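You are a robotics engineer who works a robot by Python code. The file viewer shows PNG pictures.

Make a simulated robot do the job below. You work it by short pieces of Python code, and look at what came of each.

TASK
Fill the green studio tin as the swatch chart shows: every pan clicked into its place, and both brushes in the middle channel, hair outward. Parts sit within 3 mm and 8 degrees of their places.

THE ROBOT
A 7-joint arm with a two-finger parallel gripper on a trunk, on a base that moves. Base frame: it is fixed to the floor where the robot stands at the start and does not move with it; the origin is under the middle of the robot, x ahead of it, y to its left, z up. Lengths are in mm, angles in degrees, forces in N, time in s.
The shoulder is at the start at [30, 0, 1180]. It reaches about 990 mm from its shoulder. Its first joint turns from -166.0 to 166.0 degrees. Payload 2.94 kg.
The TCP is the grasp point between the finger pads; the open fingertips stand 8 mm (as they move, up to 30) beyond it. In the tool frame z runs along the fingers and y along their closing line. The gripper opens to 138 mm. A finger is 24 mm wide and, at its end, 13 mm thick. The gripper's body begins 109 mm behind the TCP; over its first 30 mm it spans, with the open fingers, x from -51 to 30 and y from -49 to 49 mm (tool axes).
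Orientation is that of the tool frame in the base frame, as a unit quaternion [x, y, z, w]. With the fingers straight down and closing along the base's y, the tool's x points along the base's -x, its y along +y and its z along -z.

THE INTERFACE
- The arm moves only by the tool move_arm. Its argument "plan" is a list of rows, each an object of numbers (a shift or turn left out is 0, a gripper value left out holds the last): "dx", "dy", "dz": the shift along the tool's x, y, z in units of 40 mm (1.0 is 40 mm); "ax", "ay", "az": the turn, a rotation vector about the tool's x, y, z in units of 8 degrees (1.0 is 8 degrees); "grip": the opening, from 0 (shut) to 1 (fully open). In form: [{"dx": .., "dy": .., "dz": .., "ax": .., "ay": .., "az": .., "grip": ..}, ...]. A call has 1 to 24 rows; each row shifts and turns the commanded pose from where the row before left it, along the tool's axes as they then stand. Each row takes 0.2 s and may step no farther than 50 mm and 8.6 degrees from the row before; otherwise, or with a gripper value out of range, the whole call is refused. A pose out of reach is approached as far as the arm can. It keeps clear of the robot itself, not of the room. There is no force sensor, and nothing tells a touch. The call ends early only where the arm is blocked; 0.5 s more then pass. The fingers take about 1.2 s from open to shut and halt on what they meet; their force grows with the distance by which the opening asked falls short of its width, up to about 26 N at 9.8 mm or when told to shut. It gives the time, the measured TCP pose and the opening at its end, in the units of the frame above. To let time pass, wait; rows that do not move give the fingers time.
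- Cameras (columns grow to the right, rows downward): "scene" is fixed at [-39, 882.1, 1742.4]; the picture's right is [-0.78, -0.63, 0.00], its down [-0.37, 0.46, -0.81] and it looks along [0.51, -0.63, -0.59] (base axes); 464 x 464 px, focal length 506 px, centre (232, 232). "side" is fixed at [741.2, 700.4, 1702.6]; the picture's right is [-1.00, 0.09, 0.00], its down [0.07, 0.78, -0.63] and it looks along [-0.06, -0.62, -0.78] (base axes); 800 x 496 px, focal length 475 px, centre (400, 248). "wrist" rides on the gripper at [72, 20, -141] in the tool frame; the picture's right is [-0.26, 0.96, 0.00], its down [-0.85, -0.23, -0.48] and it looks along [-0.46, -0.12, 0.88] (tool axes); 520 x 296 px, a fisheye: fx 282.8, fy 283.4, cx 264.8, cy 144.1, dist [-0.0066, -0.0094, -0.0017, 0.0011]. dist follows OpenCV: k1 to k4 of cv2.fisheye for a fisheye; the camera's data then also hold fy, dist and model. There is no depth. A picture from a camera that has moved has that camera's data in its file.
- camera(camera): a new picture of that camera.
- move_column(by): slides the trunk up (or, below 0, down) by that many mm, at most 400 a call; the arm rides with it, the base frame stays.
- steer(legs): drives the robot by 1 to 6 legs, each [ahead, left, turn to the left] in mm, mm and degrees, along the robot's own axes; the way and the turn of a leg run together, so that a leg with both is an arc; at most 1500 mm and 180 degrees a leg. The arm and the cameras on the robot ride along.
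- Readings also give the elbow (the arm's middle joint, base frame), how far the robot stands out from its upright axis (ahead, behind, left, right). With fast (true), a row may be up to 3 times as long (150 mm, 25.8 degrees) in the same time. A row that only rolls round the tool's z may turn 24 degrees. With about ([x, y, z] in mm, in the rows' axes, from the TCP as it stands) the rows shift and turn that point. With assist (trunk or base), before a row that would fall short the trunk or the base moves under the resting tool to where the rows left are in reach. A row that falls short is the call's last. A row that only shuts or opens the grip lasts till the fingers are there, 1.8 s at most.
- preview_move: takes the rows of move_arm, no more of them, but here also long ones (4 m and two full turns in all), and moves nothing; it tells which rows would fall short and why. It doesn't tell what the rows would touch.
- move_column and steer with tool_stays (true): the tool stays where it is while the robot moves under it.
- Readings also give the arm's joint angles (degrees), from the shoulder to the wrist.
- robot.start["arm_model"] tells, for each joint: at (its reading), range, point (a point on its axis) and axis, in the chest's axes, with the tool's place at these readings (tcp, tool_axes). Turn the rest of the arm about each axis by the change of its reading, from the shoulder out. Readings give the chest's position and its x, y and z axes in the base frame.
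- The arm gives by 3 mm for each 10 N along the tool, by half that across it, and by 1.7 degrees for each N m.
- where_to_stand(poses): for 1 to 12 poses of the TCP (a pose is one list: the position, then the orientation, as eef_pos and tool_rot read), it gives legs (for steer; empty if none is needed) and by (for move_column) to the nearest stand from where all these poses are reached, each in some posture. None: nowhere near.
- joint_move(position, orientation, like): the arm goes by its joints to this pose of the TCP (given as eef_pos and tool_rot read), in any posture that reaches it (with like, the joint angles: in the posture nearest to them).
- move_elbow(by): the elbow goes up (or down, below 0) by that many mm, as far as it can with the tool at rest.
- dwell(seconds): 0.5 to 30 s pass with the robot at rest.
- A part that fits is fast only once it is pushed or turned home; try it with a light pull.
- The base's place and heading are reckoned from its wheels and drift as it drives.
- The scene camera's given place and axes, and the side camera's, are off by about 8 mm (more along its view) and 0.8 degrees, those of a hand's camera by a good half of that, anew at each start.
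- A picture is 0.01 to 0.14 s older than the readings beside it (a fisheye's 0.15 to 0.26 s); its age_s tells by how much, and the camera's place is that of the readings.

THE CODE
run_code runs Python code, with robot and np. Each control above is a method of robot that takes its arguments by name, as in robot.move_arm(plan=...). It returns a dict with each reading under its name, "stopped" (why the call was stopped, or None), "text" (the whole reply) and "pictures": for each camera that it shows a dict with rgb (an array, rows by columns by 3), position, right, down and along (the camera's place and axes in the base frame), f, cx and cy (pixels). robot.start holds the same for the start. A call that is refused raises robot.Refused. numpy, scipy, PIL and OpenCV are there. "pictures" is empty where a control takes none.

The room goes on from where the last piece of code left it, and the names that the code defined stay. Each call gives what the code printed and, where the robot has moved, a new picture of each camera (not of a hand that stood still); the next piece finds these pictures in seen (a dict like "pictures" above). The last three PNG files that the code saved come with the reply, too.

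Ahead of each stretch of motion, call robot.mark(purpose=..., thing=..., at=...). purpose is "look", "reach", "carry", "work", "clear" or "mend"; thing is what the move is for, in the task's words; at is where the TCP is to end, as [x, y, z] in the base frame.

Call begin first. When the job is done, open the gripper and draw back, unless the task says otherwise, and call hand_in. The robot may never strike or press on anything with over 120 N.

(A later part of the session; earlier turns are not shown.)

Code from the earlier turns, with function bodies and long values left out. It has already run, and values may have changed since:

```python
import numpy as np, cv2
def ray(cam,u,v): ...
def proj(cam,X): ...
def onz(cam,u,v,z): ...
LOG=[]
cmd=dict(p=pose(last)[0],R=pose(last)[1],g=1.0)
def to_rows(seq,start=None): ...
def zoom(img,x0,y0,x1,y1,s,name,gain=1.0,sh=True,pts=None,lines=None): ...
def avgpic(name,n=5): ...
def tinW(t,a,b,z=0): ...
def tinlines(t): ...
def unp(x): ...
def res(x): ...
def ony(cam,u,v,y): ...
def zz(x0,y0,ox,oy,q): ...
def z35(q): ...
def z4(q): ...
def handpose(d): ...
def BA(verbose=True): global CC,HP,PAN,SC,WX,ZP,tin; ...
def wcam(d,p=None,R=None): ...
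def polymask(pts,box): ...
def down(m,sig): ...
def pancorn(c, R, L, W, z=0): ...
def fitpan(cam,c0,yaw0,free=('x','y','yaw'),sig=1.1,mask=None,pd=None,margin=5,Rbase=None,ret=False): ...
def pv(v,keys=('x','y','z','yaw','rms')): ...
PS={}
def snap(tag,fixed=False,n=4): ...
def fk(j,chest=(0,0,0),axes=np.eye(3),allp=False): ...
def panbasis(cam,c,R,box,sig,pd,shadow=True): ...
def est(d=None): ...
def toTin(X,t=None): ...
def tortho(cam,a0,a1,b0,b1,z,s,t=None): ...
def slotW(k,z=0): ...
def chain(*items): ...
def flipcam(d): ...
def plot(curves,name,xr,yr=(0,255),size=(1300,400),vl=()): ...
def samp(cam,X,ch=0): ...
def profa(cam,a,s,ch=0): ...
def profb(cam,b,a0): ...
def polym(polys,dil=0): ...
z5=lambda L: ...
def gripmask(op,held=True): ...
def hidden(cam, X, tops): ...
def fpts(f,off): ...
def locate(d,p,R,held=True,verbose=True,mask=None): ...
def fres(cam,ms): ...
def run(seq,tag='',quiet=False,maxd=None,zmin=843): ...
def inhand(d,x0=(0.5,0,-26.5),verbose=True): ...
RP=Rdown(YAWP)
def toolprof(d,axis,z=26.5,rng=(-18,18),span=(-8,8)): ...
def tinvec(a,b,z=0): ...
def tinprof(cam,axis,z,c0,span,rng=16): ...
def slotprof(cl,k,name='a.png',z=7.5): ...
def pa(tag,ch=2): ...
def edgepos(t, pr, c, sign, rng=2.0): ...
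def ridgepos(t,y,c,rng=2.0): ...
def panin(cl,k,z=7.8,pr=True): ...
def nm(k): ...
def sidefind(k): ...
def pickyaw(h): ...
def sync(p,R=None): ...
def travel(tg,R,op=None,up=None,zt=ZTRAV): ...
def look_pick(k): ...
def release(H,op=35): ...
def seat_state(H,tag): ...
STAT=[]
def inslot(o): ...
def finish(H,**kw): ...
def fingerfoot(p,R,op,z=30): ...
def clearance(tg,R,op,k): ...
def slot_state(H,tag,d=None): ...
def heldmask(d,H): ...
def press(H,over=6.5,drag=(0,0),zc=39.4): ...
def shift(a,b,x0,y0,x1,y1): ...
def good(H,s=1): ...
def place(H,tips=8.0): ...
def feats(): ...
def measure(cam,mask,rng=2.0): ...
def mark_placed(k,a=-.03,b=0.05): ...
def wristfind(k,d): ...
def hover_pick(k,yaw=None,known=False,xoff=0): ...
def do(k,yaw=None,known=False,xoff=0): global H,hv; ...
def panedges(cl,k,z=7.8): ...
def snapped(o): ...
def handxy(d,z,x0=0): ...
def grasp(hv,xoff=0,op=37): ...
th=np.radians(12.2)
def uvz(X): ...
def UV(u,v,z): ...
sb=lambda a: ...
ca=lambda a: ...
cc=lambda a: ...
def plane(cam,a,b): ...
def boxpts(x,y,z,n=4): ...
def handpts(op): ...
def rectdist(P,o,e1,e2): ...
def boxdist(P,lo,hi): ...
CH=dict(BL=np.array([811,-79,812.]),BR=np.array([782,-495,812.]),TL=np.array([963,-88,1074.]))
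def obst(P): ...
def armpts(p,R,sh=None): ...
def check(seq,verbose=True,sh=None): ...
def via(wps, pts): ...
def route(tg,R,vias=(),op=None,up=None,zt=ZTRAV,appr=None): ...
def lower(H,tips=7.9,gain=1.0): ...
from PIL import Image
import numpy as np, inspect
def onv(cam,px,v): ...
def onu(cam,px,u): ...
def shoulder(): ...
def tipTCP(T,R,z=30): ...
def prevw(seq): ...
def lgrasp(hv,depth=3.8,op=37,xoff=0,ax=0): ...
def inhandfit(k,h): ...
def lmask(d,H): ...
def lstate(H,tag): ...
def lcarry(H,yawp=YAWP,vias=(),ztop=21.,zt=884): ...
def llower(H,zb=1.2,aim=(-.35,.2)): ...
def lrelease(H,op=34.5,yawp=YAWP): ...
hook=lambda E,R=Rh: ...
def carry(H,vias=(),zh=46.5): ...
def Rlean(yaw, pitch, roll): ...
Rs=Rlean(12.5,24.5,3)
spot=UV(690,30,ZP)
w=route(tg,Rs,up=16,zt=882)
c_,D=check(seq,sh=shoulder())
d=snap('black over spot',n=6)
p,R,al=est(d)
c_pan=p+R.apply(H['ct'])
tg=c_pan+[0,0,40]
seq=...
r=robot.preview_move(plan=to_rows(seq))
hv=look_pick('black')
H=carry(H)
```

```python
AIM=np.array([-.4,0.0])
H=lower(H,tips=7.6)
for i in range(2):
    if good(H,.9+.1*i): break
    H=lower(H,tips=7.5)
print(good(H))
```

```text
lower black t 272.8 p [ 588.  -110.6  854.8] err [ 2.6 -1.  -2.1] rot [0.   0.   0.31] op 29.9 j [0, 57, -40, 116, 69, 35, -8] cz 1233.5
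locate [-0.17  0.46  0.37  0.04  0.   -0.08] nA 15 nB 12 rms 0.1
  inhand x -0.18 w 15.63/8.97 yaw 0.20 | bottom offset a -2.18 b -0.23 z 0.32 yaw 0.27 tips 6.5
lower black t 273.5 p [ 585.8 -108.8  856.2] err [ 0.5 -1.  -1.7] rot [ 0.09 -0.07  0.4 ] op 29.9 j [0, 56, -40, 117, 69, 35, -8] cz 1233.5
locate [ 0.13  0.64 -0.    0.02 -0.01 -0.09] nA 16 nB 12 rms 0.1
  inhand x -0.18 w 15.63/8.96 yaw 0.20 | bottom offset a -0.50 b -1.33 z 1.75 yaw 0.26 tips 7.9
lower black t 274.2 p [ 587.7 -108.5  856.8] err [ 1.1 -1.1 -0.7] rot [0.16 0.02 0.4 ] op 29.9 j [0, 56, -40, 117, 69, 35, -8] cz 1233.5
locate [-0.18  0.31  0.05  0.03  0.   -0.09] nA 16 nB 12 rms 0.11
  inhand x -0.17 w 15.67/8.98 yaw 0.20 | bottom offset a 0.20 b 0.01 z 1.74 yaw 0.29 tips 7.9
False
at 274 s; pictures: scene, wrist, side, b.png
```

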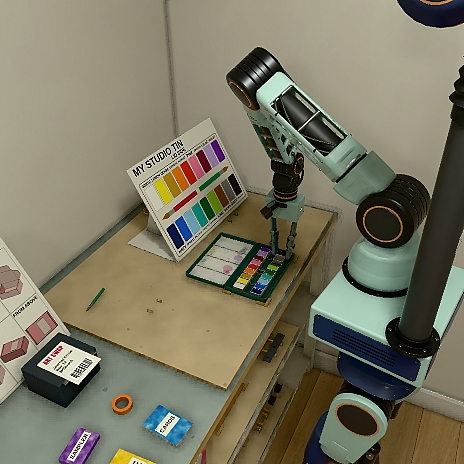

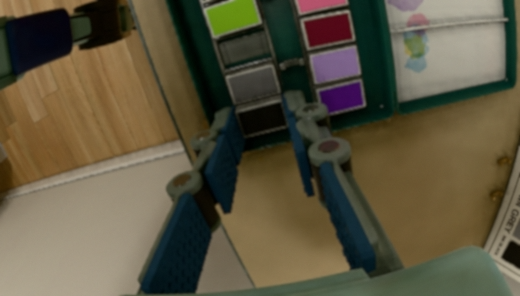

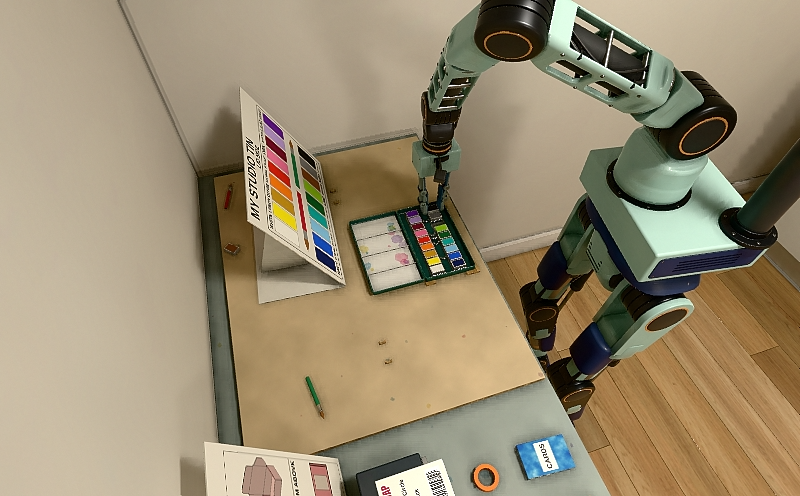

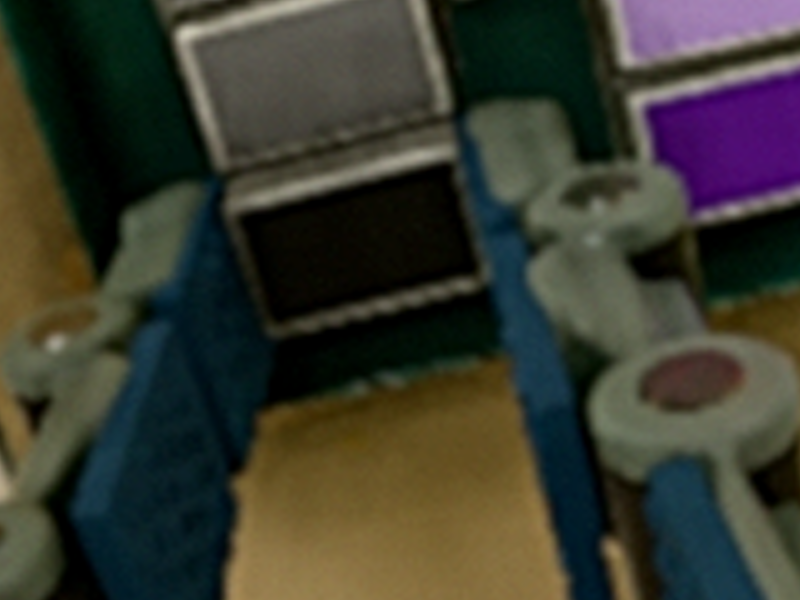

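```python
for k_,e_,o_ in STAT: print(k_,e_.round(2),{x:round(float(y),2) for x,y in o_.items()})
```

```text
ochre [ 0.76 -0.21  1.92] {'a': -0.64, 'wa': 15.75, 'yaw': -1.45, 'b': -0.5, 'wb': 29.03}
teal [ 0.07 -0.06  1.63] {'a': 0.22, 'wa': 17.71, 'yaw': 0.79, 'b': -0.05, 'wb': 28.85}
green [-0.22  0.14  2.94] {'a': 0.28, 'wa': 17.55, 'yaw': 0.68, 'b': -0.15, 'wb': 28.77}
red [0.08 0.02 1.97] {'a': 0.15, 'wa': 17.6, 'yaw': -0.45, 'b': -0.3, 'wb': 28.67}
lime [-0.74  0.3   2.02] {'a': -0.03, 'wa': 17.46, 'yaw': 0.77, 'b': 0.55, 'wb': 28.65}
pink [-0.07 -0.19  1.66] {'a': 0.08, 'wa': 17.35, 'yaw': 0.84, 'b': 0.08, 'wb': 28.41}
navy [-0.71  0.4   2.48] {'a': -0.08, 'wa': 17.3, 'yaw': 0.93, 'b': 0.11, 'wb': 28.15}
lilac [-0.04  0.29  1.31] {'a': 0.25, 'wa': 17.79, 'yaw': 0.06, 'b': 0.38, 'wb': 28.89}
violet [0.15 0.11 0.63] {'a': -0.3, 'wa': 16.24, 'yaw': -0.44, 'b': 0.27, 'wb': 29.03}
grey [-0.7  -0.1   1.56] {'a': 0.26, 'wa': 17.49, 'yaw': 0.27, 'b': 0.2, 'wb': 28.82}
crimson [-0.29  0.07  3.07] {'a': 0.13, 'wa': 17.66, 'yaw': -0.76, 'b': 0.22, 'wb': 28.69}
sky [-0.8   0.19  0.48] {'a': -0.1, 'wa': 18.07, 'yaw': 0.15, 'b': 0.08, 'wb': 29.11}
orange [-0.55  0.4   3.34] {'a': -0.86, 'wa': 17.83, 'yaw': -2.42, 'b': 0.34, 'wb': 28.4}
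at 274 s; pictures: none, as the robot has not moved
```

```python
H=lower(H,tips=7.5)
if good(H,1.15):
    e=H['e'].copy();H=release(H);STAT.append((H['k'],e,H['o']))
    if inslot(H['o']): H=finish(H)
```

```text
lower black t 274.9 p [ 588.5 -108.8  858.1] err [ 1.8 -0.8  1. ] rot [0.16 0.02 0.4 ] op 29.9 j [0, 57, -40, 116, 69, 35, -8] cz 1233.5
locate [-0.16  0.29 -0.44  0.01  0.   -0.11] nA 16 nB 12 rms 0.12
  inhand x -0.15 w 15.57/8.94 yaw 0.20 | bottom offset a -0.65 b 0.50 z 1.69 yaw 0.31 tips 7.8
release black t 276.3 p [ 588.  -108.5  862. ] err [ 1.3 -0.5 -1.1] rot [ 0.09 -0.07  0.4 ] op 34.3 j [0, 56, -40, 117, 68, 35, -8] cz 1233.5
locate [ 0.23  0.13 -1.    0.02  0.03 -0.09] nA 15 nB 12 rms 0.11
black {'a': -0.2, 'wa': 17.65, 'yaw': 0.05, 'b': -0.03, 'wb': 28.86}
  hand [-1.35  1.06 42.81]
press black t 277.9 p [ 586.  -108.3  856. ] err [ 0.7 -1.4  6.2] rot [ 0.11 -0.23  0.31] op 0.0 j [1, 56, -39, 117, 69, 34, -9] cz 1233.3
  pressed to hand z 36.7 (seat 36.0)
lift black t 278.8 p [ 587.9 -108.1  867.7] err [ 2.6 -1.2 -1.6] rot [-0.09  0.07  0.15] op 41.2 j [-1, 55, -41, 117, 67, 35, -6] cz 1233.3
locate [-0.97  0.75 -0.34  0.02  0.02 -0.07] nA 16 nB 12 rms 0.11
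black {'a': -0.18, 'wa': 17.57, 'yaw': 0.13, 'b': 0.13, 'wb': 28.73}
  hand [ 0.37 -0.03 48.93]
SNAPPED black
at 279 s; pictures: scene, wrist, side, b.png
```

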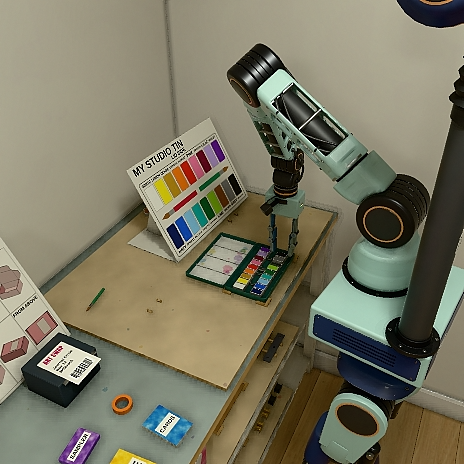

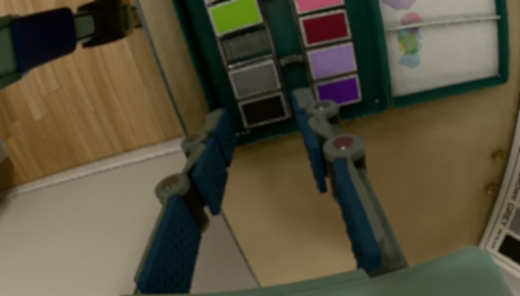

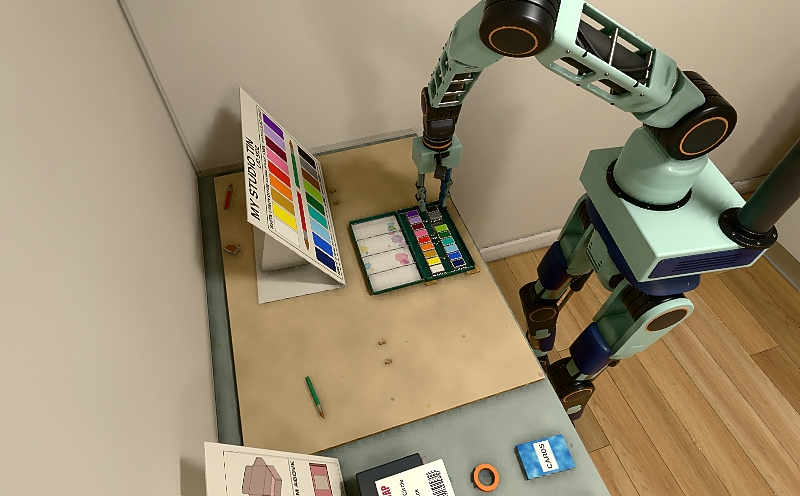

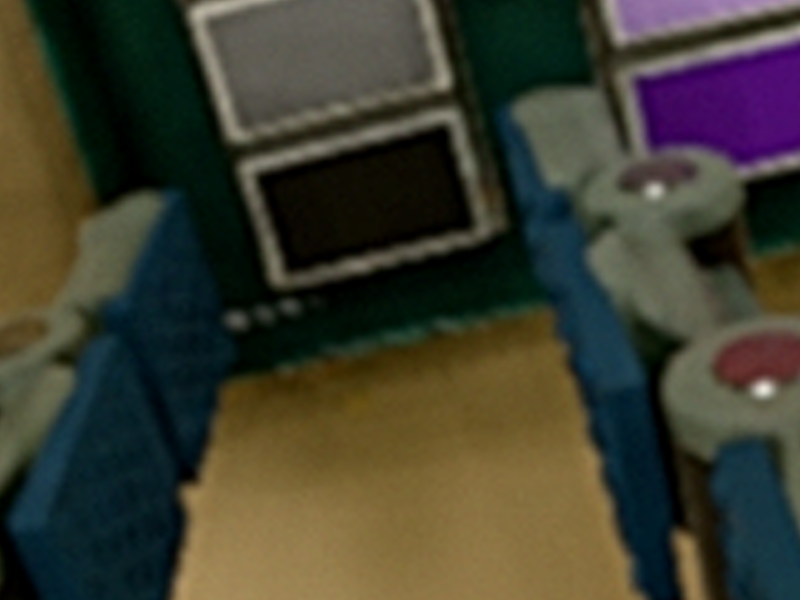

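```python
p,R,al=est();sync(p,R)
side0=avgpic('side',8);scene0=avgpic('scene',8)
tg=UV(806,-57,814+28+6)
w=route(tg,RP,op=0,zt=880,appr=UV(-24,6,18))
seq=chain(w,[dict(n=2)]);c_,D=check(seq,sh=shoulder())
print([ (int(uvz(q)[0]),int(uvz(q)[1]),int(q[2]-30-811)) for q,Q,g_ in seq])
r=robot.preview_move(plan=to_rows(seq));assert 'fall short' not in r['text'],r['text']
assert c_>5
robot.mark(purpose='reach',thing='swatch chart',at=UV(806,-67,842).tolist())
run(seq,'beside chart',maxd=500)
d=snap('beside chart',n=8);p,R,al=est(d);cw=wcam(d,p,R);print(uvz(p).round(1))
L_=[proj(cw,[UV(*(CH['BL']+(CH['TL']-CH['BL'])*s)) for s in np.linspace(0,.6,20)]),proj(cw,[UV(*(CH['BL']+(CH['BR']-CH['BL'])*s)) for s in np.linspace(0,.6,20)])]
zoom(d['cam']['rgb'],180,20,420,200,6,'a.png',1.3,lines=L_)
```

```text
clearances {'backwall': 258, 'rightwall': 294, 'poster': 272, 'box': 302, 'chart': 8} wrist reach 588
[(568, -217, 40), (596, -196, 43), (629, -170, 40), (662, -144, 36), (695, -118, 33), (728, -92, 30), (761, -67, 26), (787, -54, 19), (806, -57, 7), (806, -57, 7), (806, -57, 7)]
beside chart t 281.3 p [798.7 111.5 848.7] err [-1.1 -3.1  0.7] rot [ 0.14  0.18 -0.33] op 0.0 j [-24, 71, -43, 80, 56, 52, 46] cz 1232.4
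[804.9 -58.7 848.8]
at 281 s; pictures: scene, wrist, side, a.png
```

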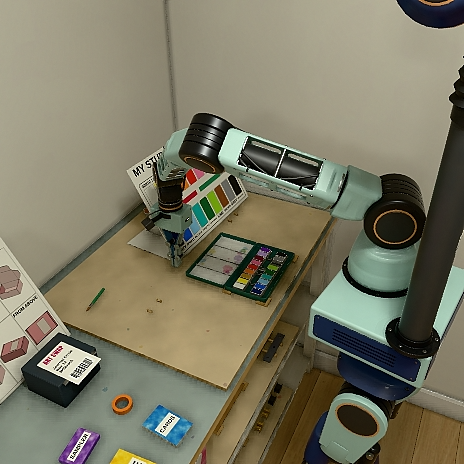

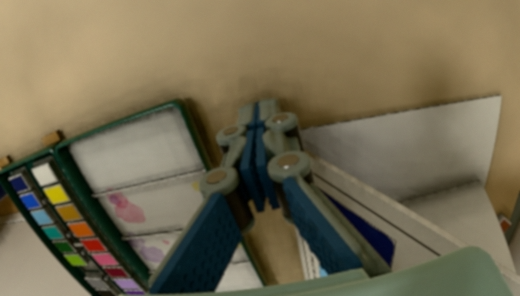

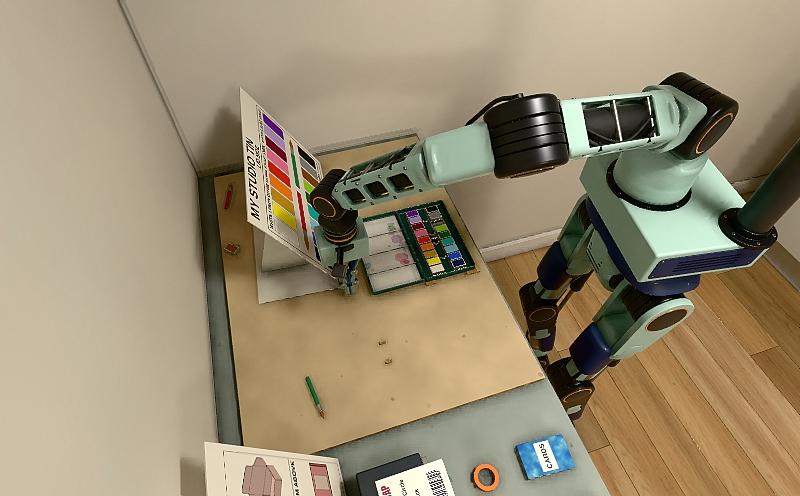

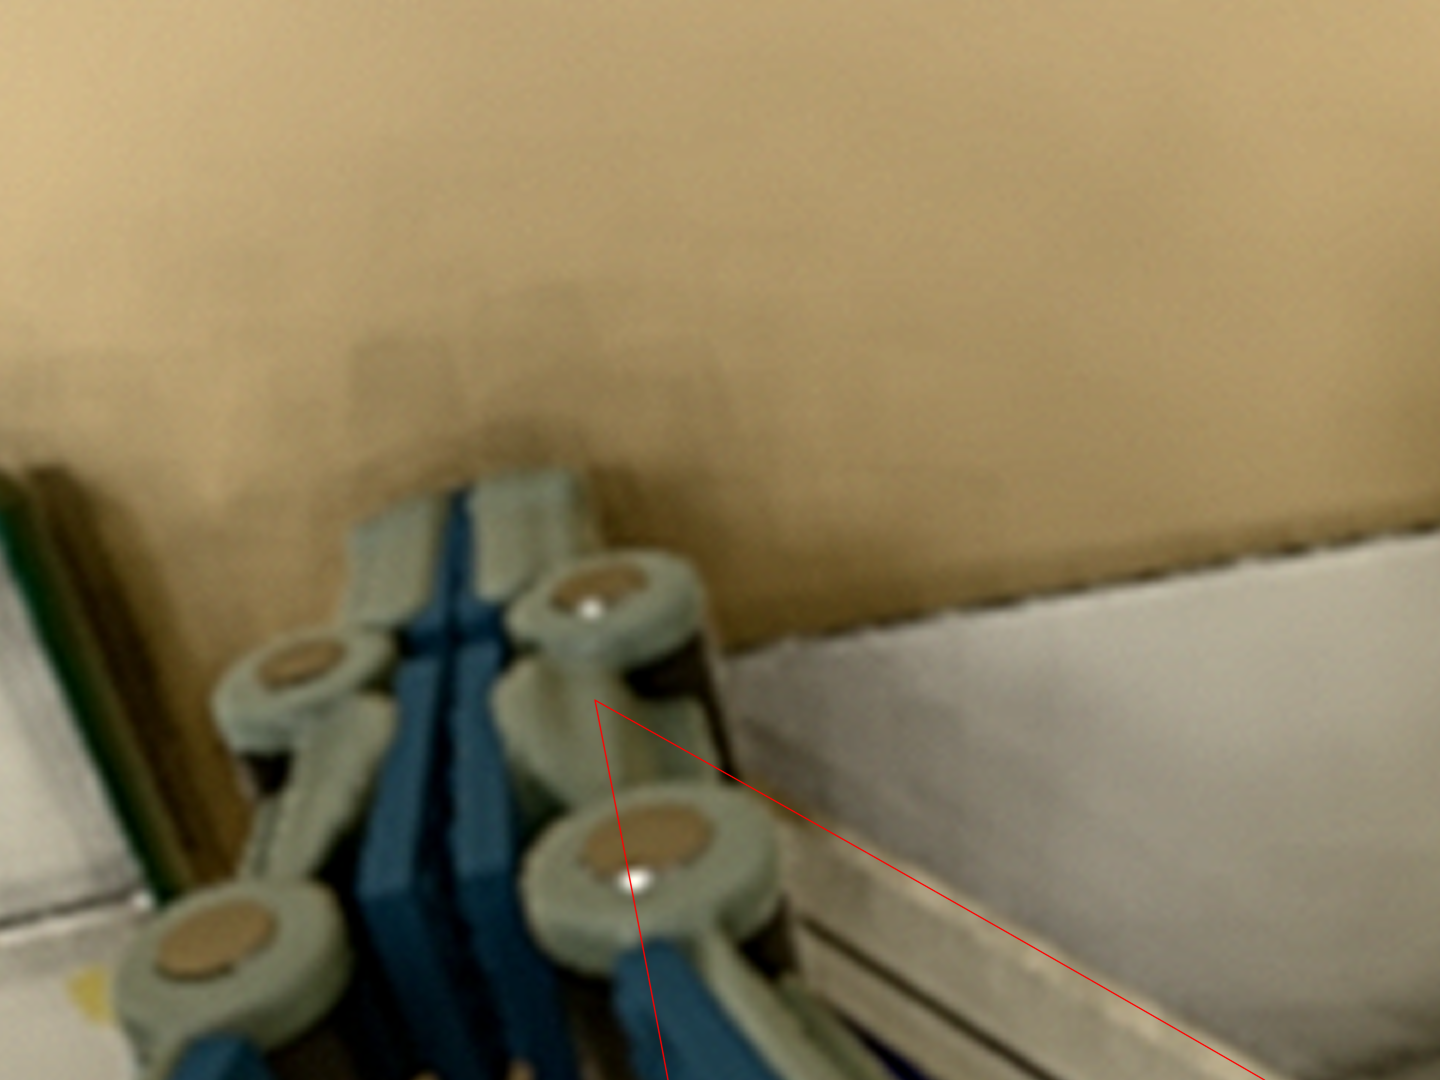

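```python
for q in [(303.3,129.2),(420,108),(500.5,96)]: print('plate',uvz(onz(cw,*q,813.5)).round(1))
for q in [(400,202),(483,181)]: print('fin foot',uvz(onz(cw,*q,813.5)).round(1))
for q in [(312,155),(350,176),(390,199),(460,243)]:
    o,dv_=ray(cw,*q);o=uvz(o);dv_=uvz(dv_)
    n=np.cross(CH['BR']-CH['BL'],CH['TL']-CH['BL']);n/=np.linalg.norm(n);n*=np.sign(n[0]);t_=((CH['BL']+3*n-o)@n)/(dv_@n);print('sheet edge',(o+dv_*t_).round(1))
zoom(d['cam']['rgb'],280,70,520,290,5,'a.png',1.5)
```

```text
plate [828.3 -77.1 813.5]
plate [915.3 -82.1 813.5]
plate [1001.1  -88.8  813.5]
fin foot [ 897.6 -165.8  813.5]
fin foot [ 992.9 -175.   813.5]
sheet edge [829.5 -83.3 838.3]
sheet edge [846.  -83.9 866.7]
sheet edge [859.8 -84.8 890.5]
sheet edge [879.9 -87.6 925.3]
at 281 s; pictures: a.png
```

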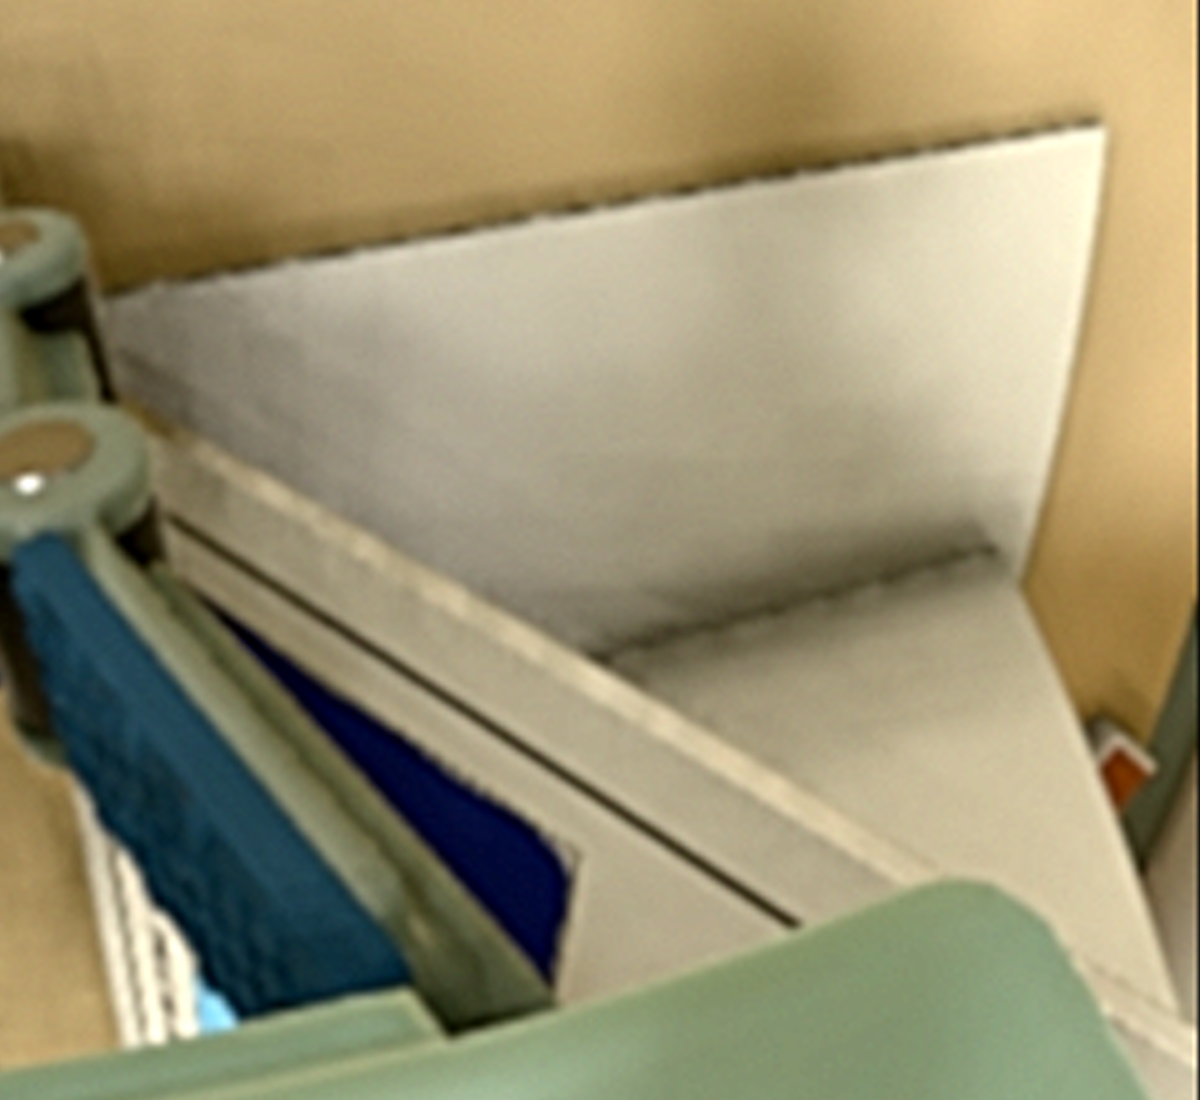

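```python
side1=avgpic('side',10);d1=d;p1=p.copy()
def chartshift(a,b,box=(240,88,300,215)):
    x0,y0,x1,y1=box;A=cv2.cvtColor(a['rgb'],cv2.COLOR_RGB2GRAY).astype(np.float32)[y0:y1,x0:x1];B=cv2.cvtColor(b['rgb'],cv2.COLOR_RGB2GRAY).astype(np.float32)[y0:y1,x0:x1]
    cc_,M=cv2.findTransformECC(A,B,np.eye(2,3,dtype=np.float32),cv2.MOTION_TRANSLATION,(3,100,1e-6),None,1);return M[:,2].round(2),round(cc_,3)
print('before',chartshift(side0,side1))
robot.mark(purpose='work',thing='swatch chart',at=UV(809,-70,844).tolist())
dl=UV(809,-69.5,844)-p
run(chain([dict(p=cmd['p']+UV(4,-3,dl[2]),v=6),dict(p=cmd['p']+dl,v=3),dict(n=2)]),'nudge chart',maxd=15,zmin=840)
d=snap('nudge chart',n=8);p,R,al=est(d);print('asked',uvz(dl).round(1),'made',uvz(p-p1).round(1),'rot',np.degrees((R*d1['R'].inv()).as_rotvec()).round(2))
side2=avgpic('side',10);print('chart shift px',chartshift(side1,side2))
Image.fromarray(np.vstack([zoom(x['cam']['rgb'],0,60,520,220,3,None,1.4) for x in(d1,d)])).save('a.png')
```

```text
before (array([-0.02, -0.01], dtype=float32), 0.988)
nudge chart t 282.7 p [805.2 103.9 843.3] err [-0.9 -1.   0.1] rot [ 0.16  0.02 -0.33] op 0.0 j [-22, 72, -43, 78, 56, 52, 46] cz 1232.4
asked [  4.1 -10.8  -4.8] made [ 4.  -9.9 -5.5] rot [ 0.05 -0.13  0.06]
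chart shift px (array([-0.53, -1.43], dtype=float32), 0.808)
at 283 s; pictures: scene, wrist, side, a.png
```

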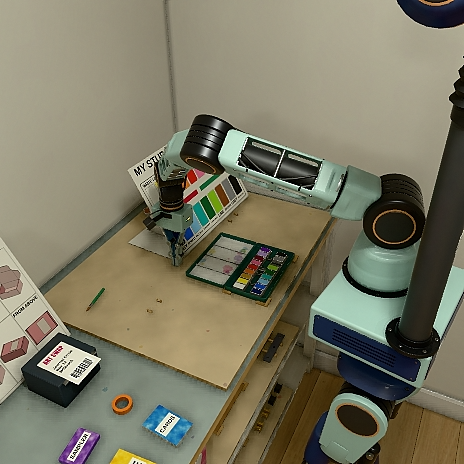

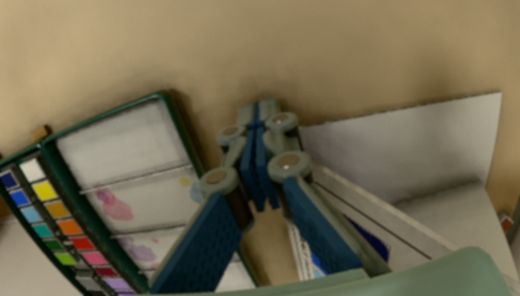

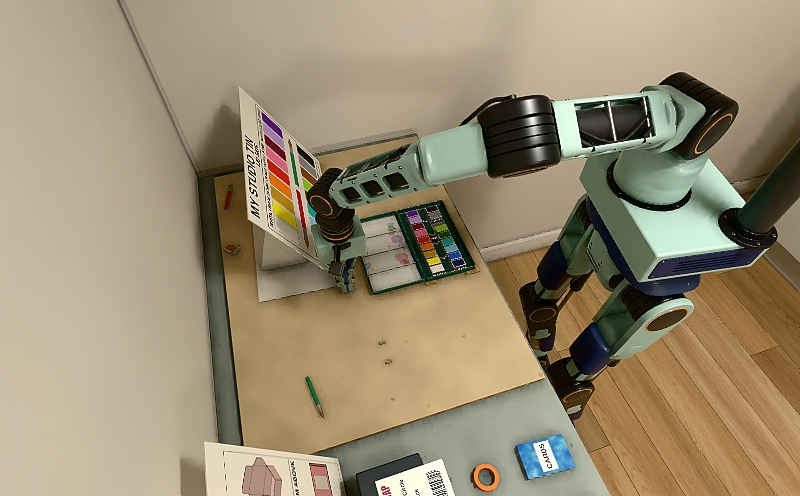

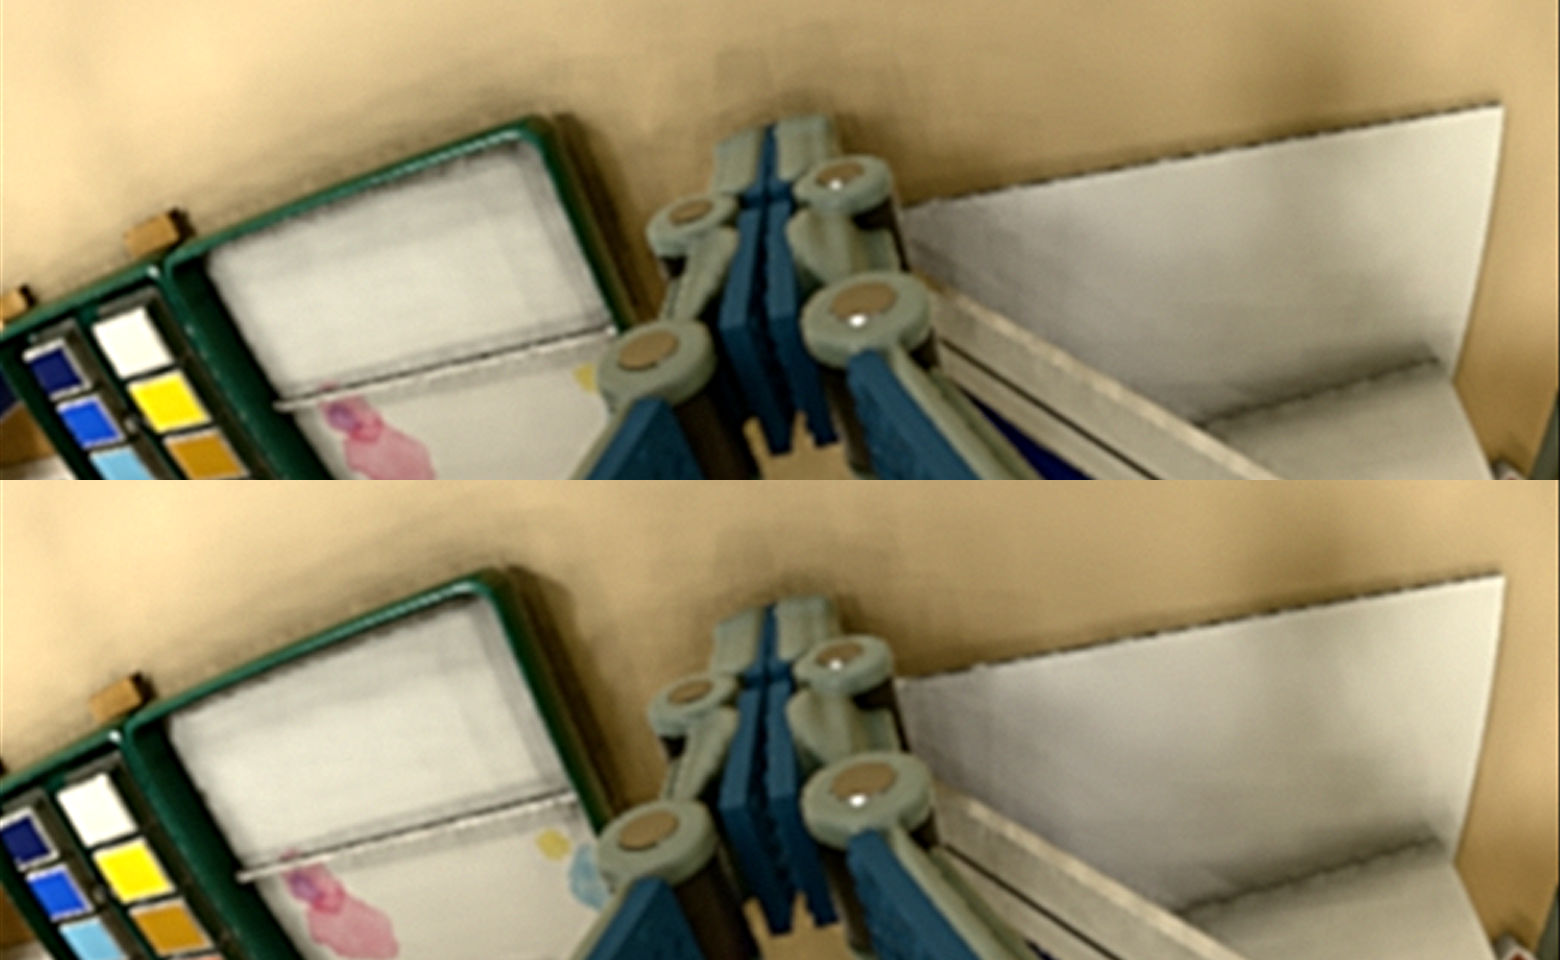

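```python
print(chartshift(side0,side2,(238,85,262,150)),chartshift(side0,side2,(250,285,300,308)),'brown',chartshift(side0,side2,(218,238,246,260)))
A=zoom(side0['rgb'],195,75,375,325,4,None,1.3);B=zoom(side2['rgb'],195,75,375,325,4,None,1.3)
Image.fromarray(np.hstack([A,B])).save('a.png')
SC['rgb']=side0['rgb'];CC['rgb']=scene0['rgb']
def uvortho(cam,u0,u1,v0,v1,z,s):
    Hh=int((u1-u0)*s);W=int((v1-v0)*s);V,U=np.meshgrid(v1-(np.arange(W)+.5)/s,u1-(np.arange(Hh)+.5)/s)
    X=np.stack([U*np.cos(th)-V*np.sin(th),U*np.sin(th)+V*np.cos(th),np.full_like(U,z)],-1).reshape(-1,3);q=proj(cam,X).astype(np.float32)
    im=cv2.remap(cam['rgb'],q[:,0].reshape(Hh,W),q[:,1].reshape(Hh,W),cv2.INTER_CUBIC)
    im=np.clip(im*1.35,0,255).astype(np.uint8).copy()
    for u_ in range(int(np.ceil(u0/50))*50,int(u1),50): y=int((u1-u_)*s);cv2.line(im,(0,y),(14,y),(255,0,0),1);cv2.putText(im,str(u_),(16,y+4),0,.45,(255,0,0),1)
    for v_ in range(int(np.ceil(v0/50))*50,int(v1),50): x=int((v1-v_)*s);cv2.line(im,(x,0),(x,14),(255,0,0),1);cv2.putText(im,str(v_),(x-14,28),0,.45,(255,0,0),1)
    return im
Image.fromarray(uvortho(SC,660,1130,-580,330,812,1.7)).save('b.png');Image.fromarray(uvortho(CC,660,1130,-580,330,812,1.7)).save('c.png')
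```

```text
(array([-0.59, -1.59], dtype=float32), 0.783) (array([ 0.6 , -0.86], dtype=float32), 0.406) brown (array([ 0.  , -0.01], dtype=float32), 0.998)
at 283 s; pictures: a.png, b.png, c.png
```

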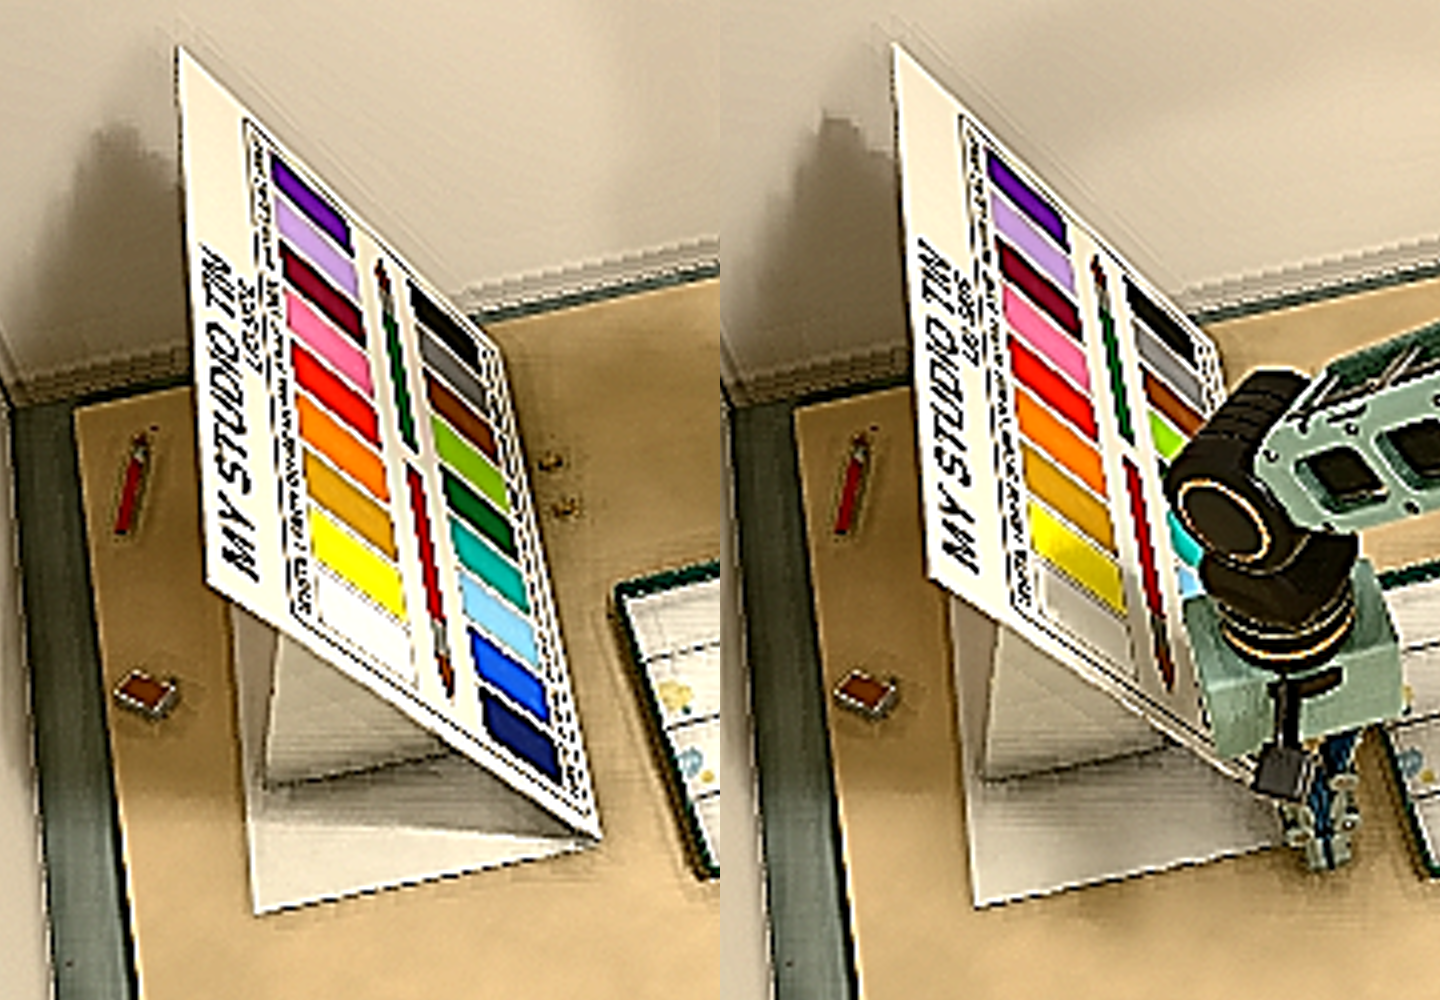

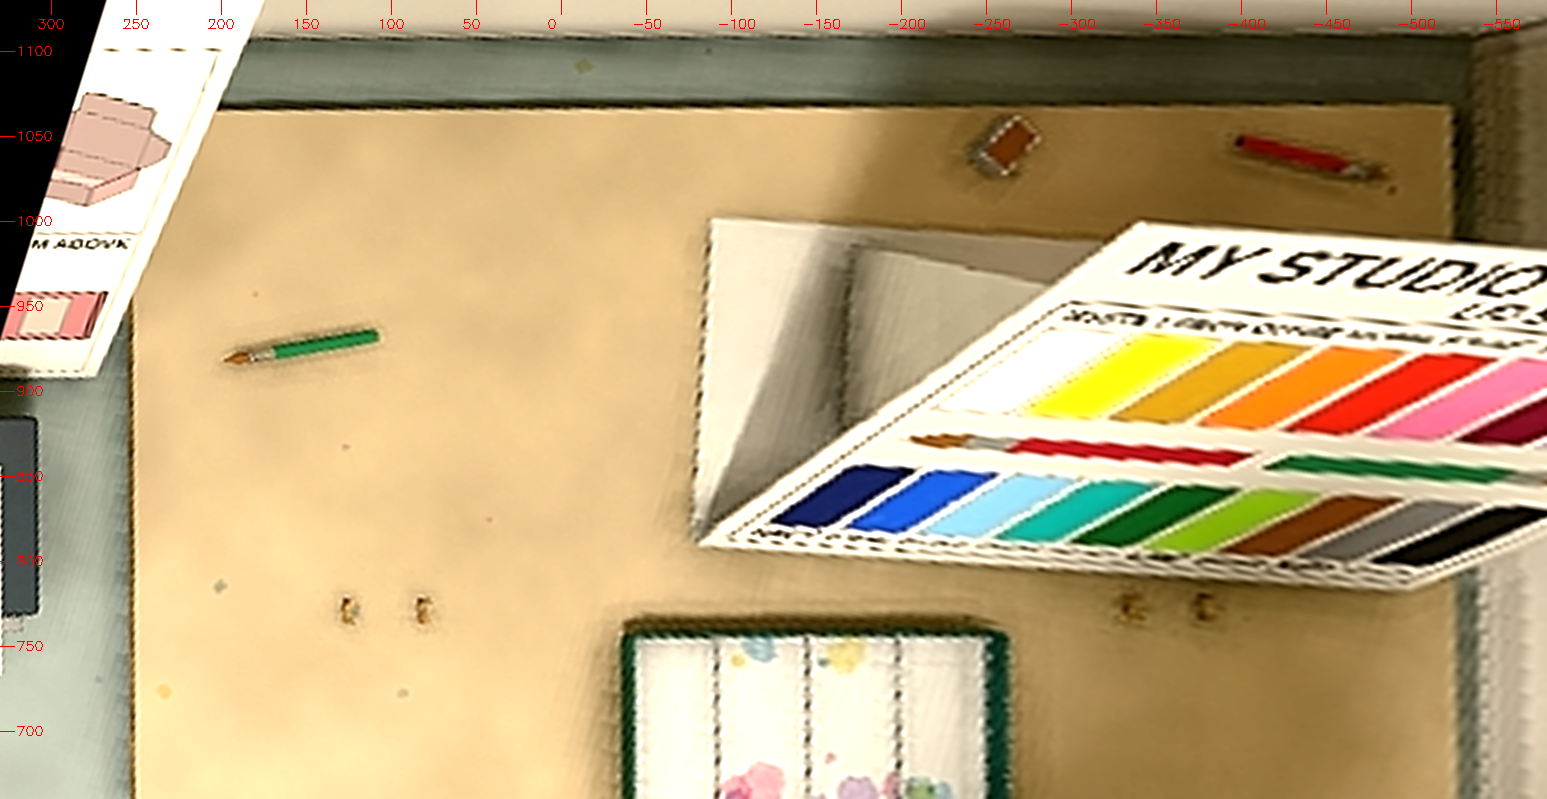

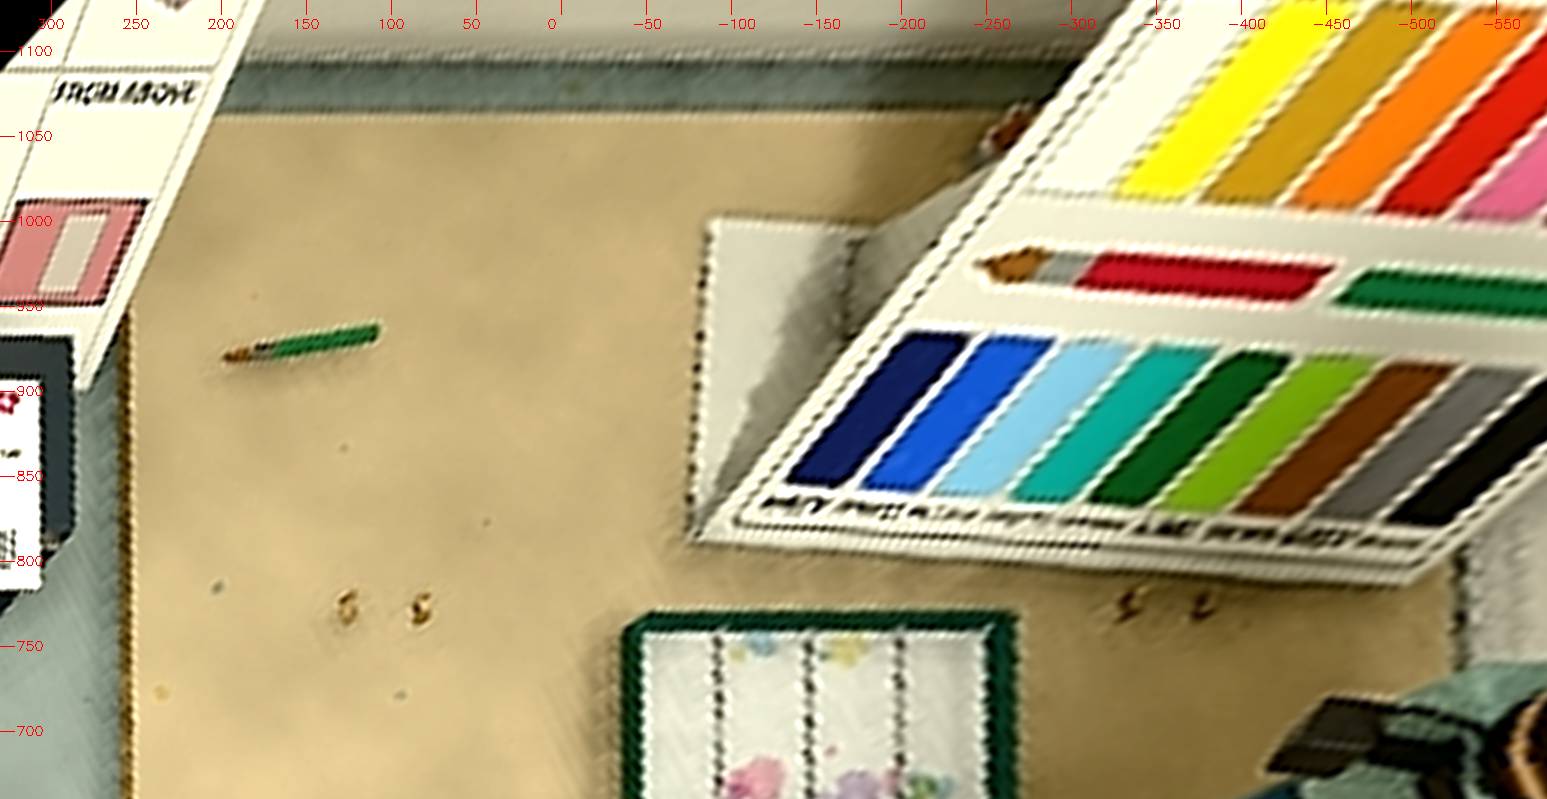

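```python
def chartrect(cam,BL,BR,TL,s=3,m=10):
    BL,BR,TL=[UV(*x) for x in(BL,BR,TL)];e1=BR-BL;W=np.linalg.norm(e1);e1/=W;e2=TL-BL;Hh=np.linalg.norm(e2);e2/=Hh
    X,Y=np.meshgrid(np.arange(-m,W+m,1/s),np.arange(Hh*.72,-m,-1/s));q=proj(cam,(BL+X[...,None]*e1+Y[...,None]*e2).reshape(-1,3)).astype(np.float32)
    return cv2.remap(cam['rgb'],q[:,0].reshape(X.shape),q[:,1].reshape(X.shape),cv2.INTER_CUBIC)
A=chartrect(SC,CH['BL'],CH['BR'],CH['TL']);B=chartrect(CC,CH['BL'],CH['BR'],CH['TL'])
Image.fromarray(np.vstack([A,B])).save('a.png')
ims=[]
for tag in ('pressed white','pressed orange','pressed black','after steer'):
    d_=[x for x in LOG if x['tag']==tag][-1];ims.append(np.clip(tortho(wcam(d_,*d_['loc']),-115,115,-18,18,3,6.5).astype(float)*1.6,0,255).astype(np.uint8))
im=np.vstack(ims).copy()
for a_ in range(-110,111,10): x=int((115-a_)*6.5);cv2.line(im,(x,0),(x,10),(255,0,0),1);cv2.putText(im,str(a_),(x-12,24),0,.4,(255,0,0),1)
Image.fromarray(im).save('b.png')
print([x['tag'] for x in LOG][:25])
```

```text
['start', 'stand', 'look1', 'look2', 'hover lemon', 'down lemon', 'grip lemon', 'hover slot lemon', 'blocked', 'over slot lemon', 'in slot lemon', 'trim lemon', 'release lemon', 'shut above lemon', 'lower again', 'release lemon 2', 'press lemon', 'pressed lemon', 'pull grip', 'pulled', 'set back', 'press 11', 'press 15', 'press 19', 'press 23']
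at 283 s; pictures: a.png, b.png
```

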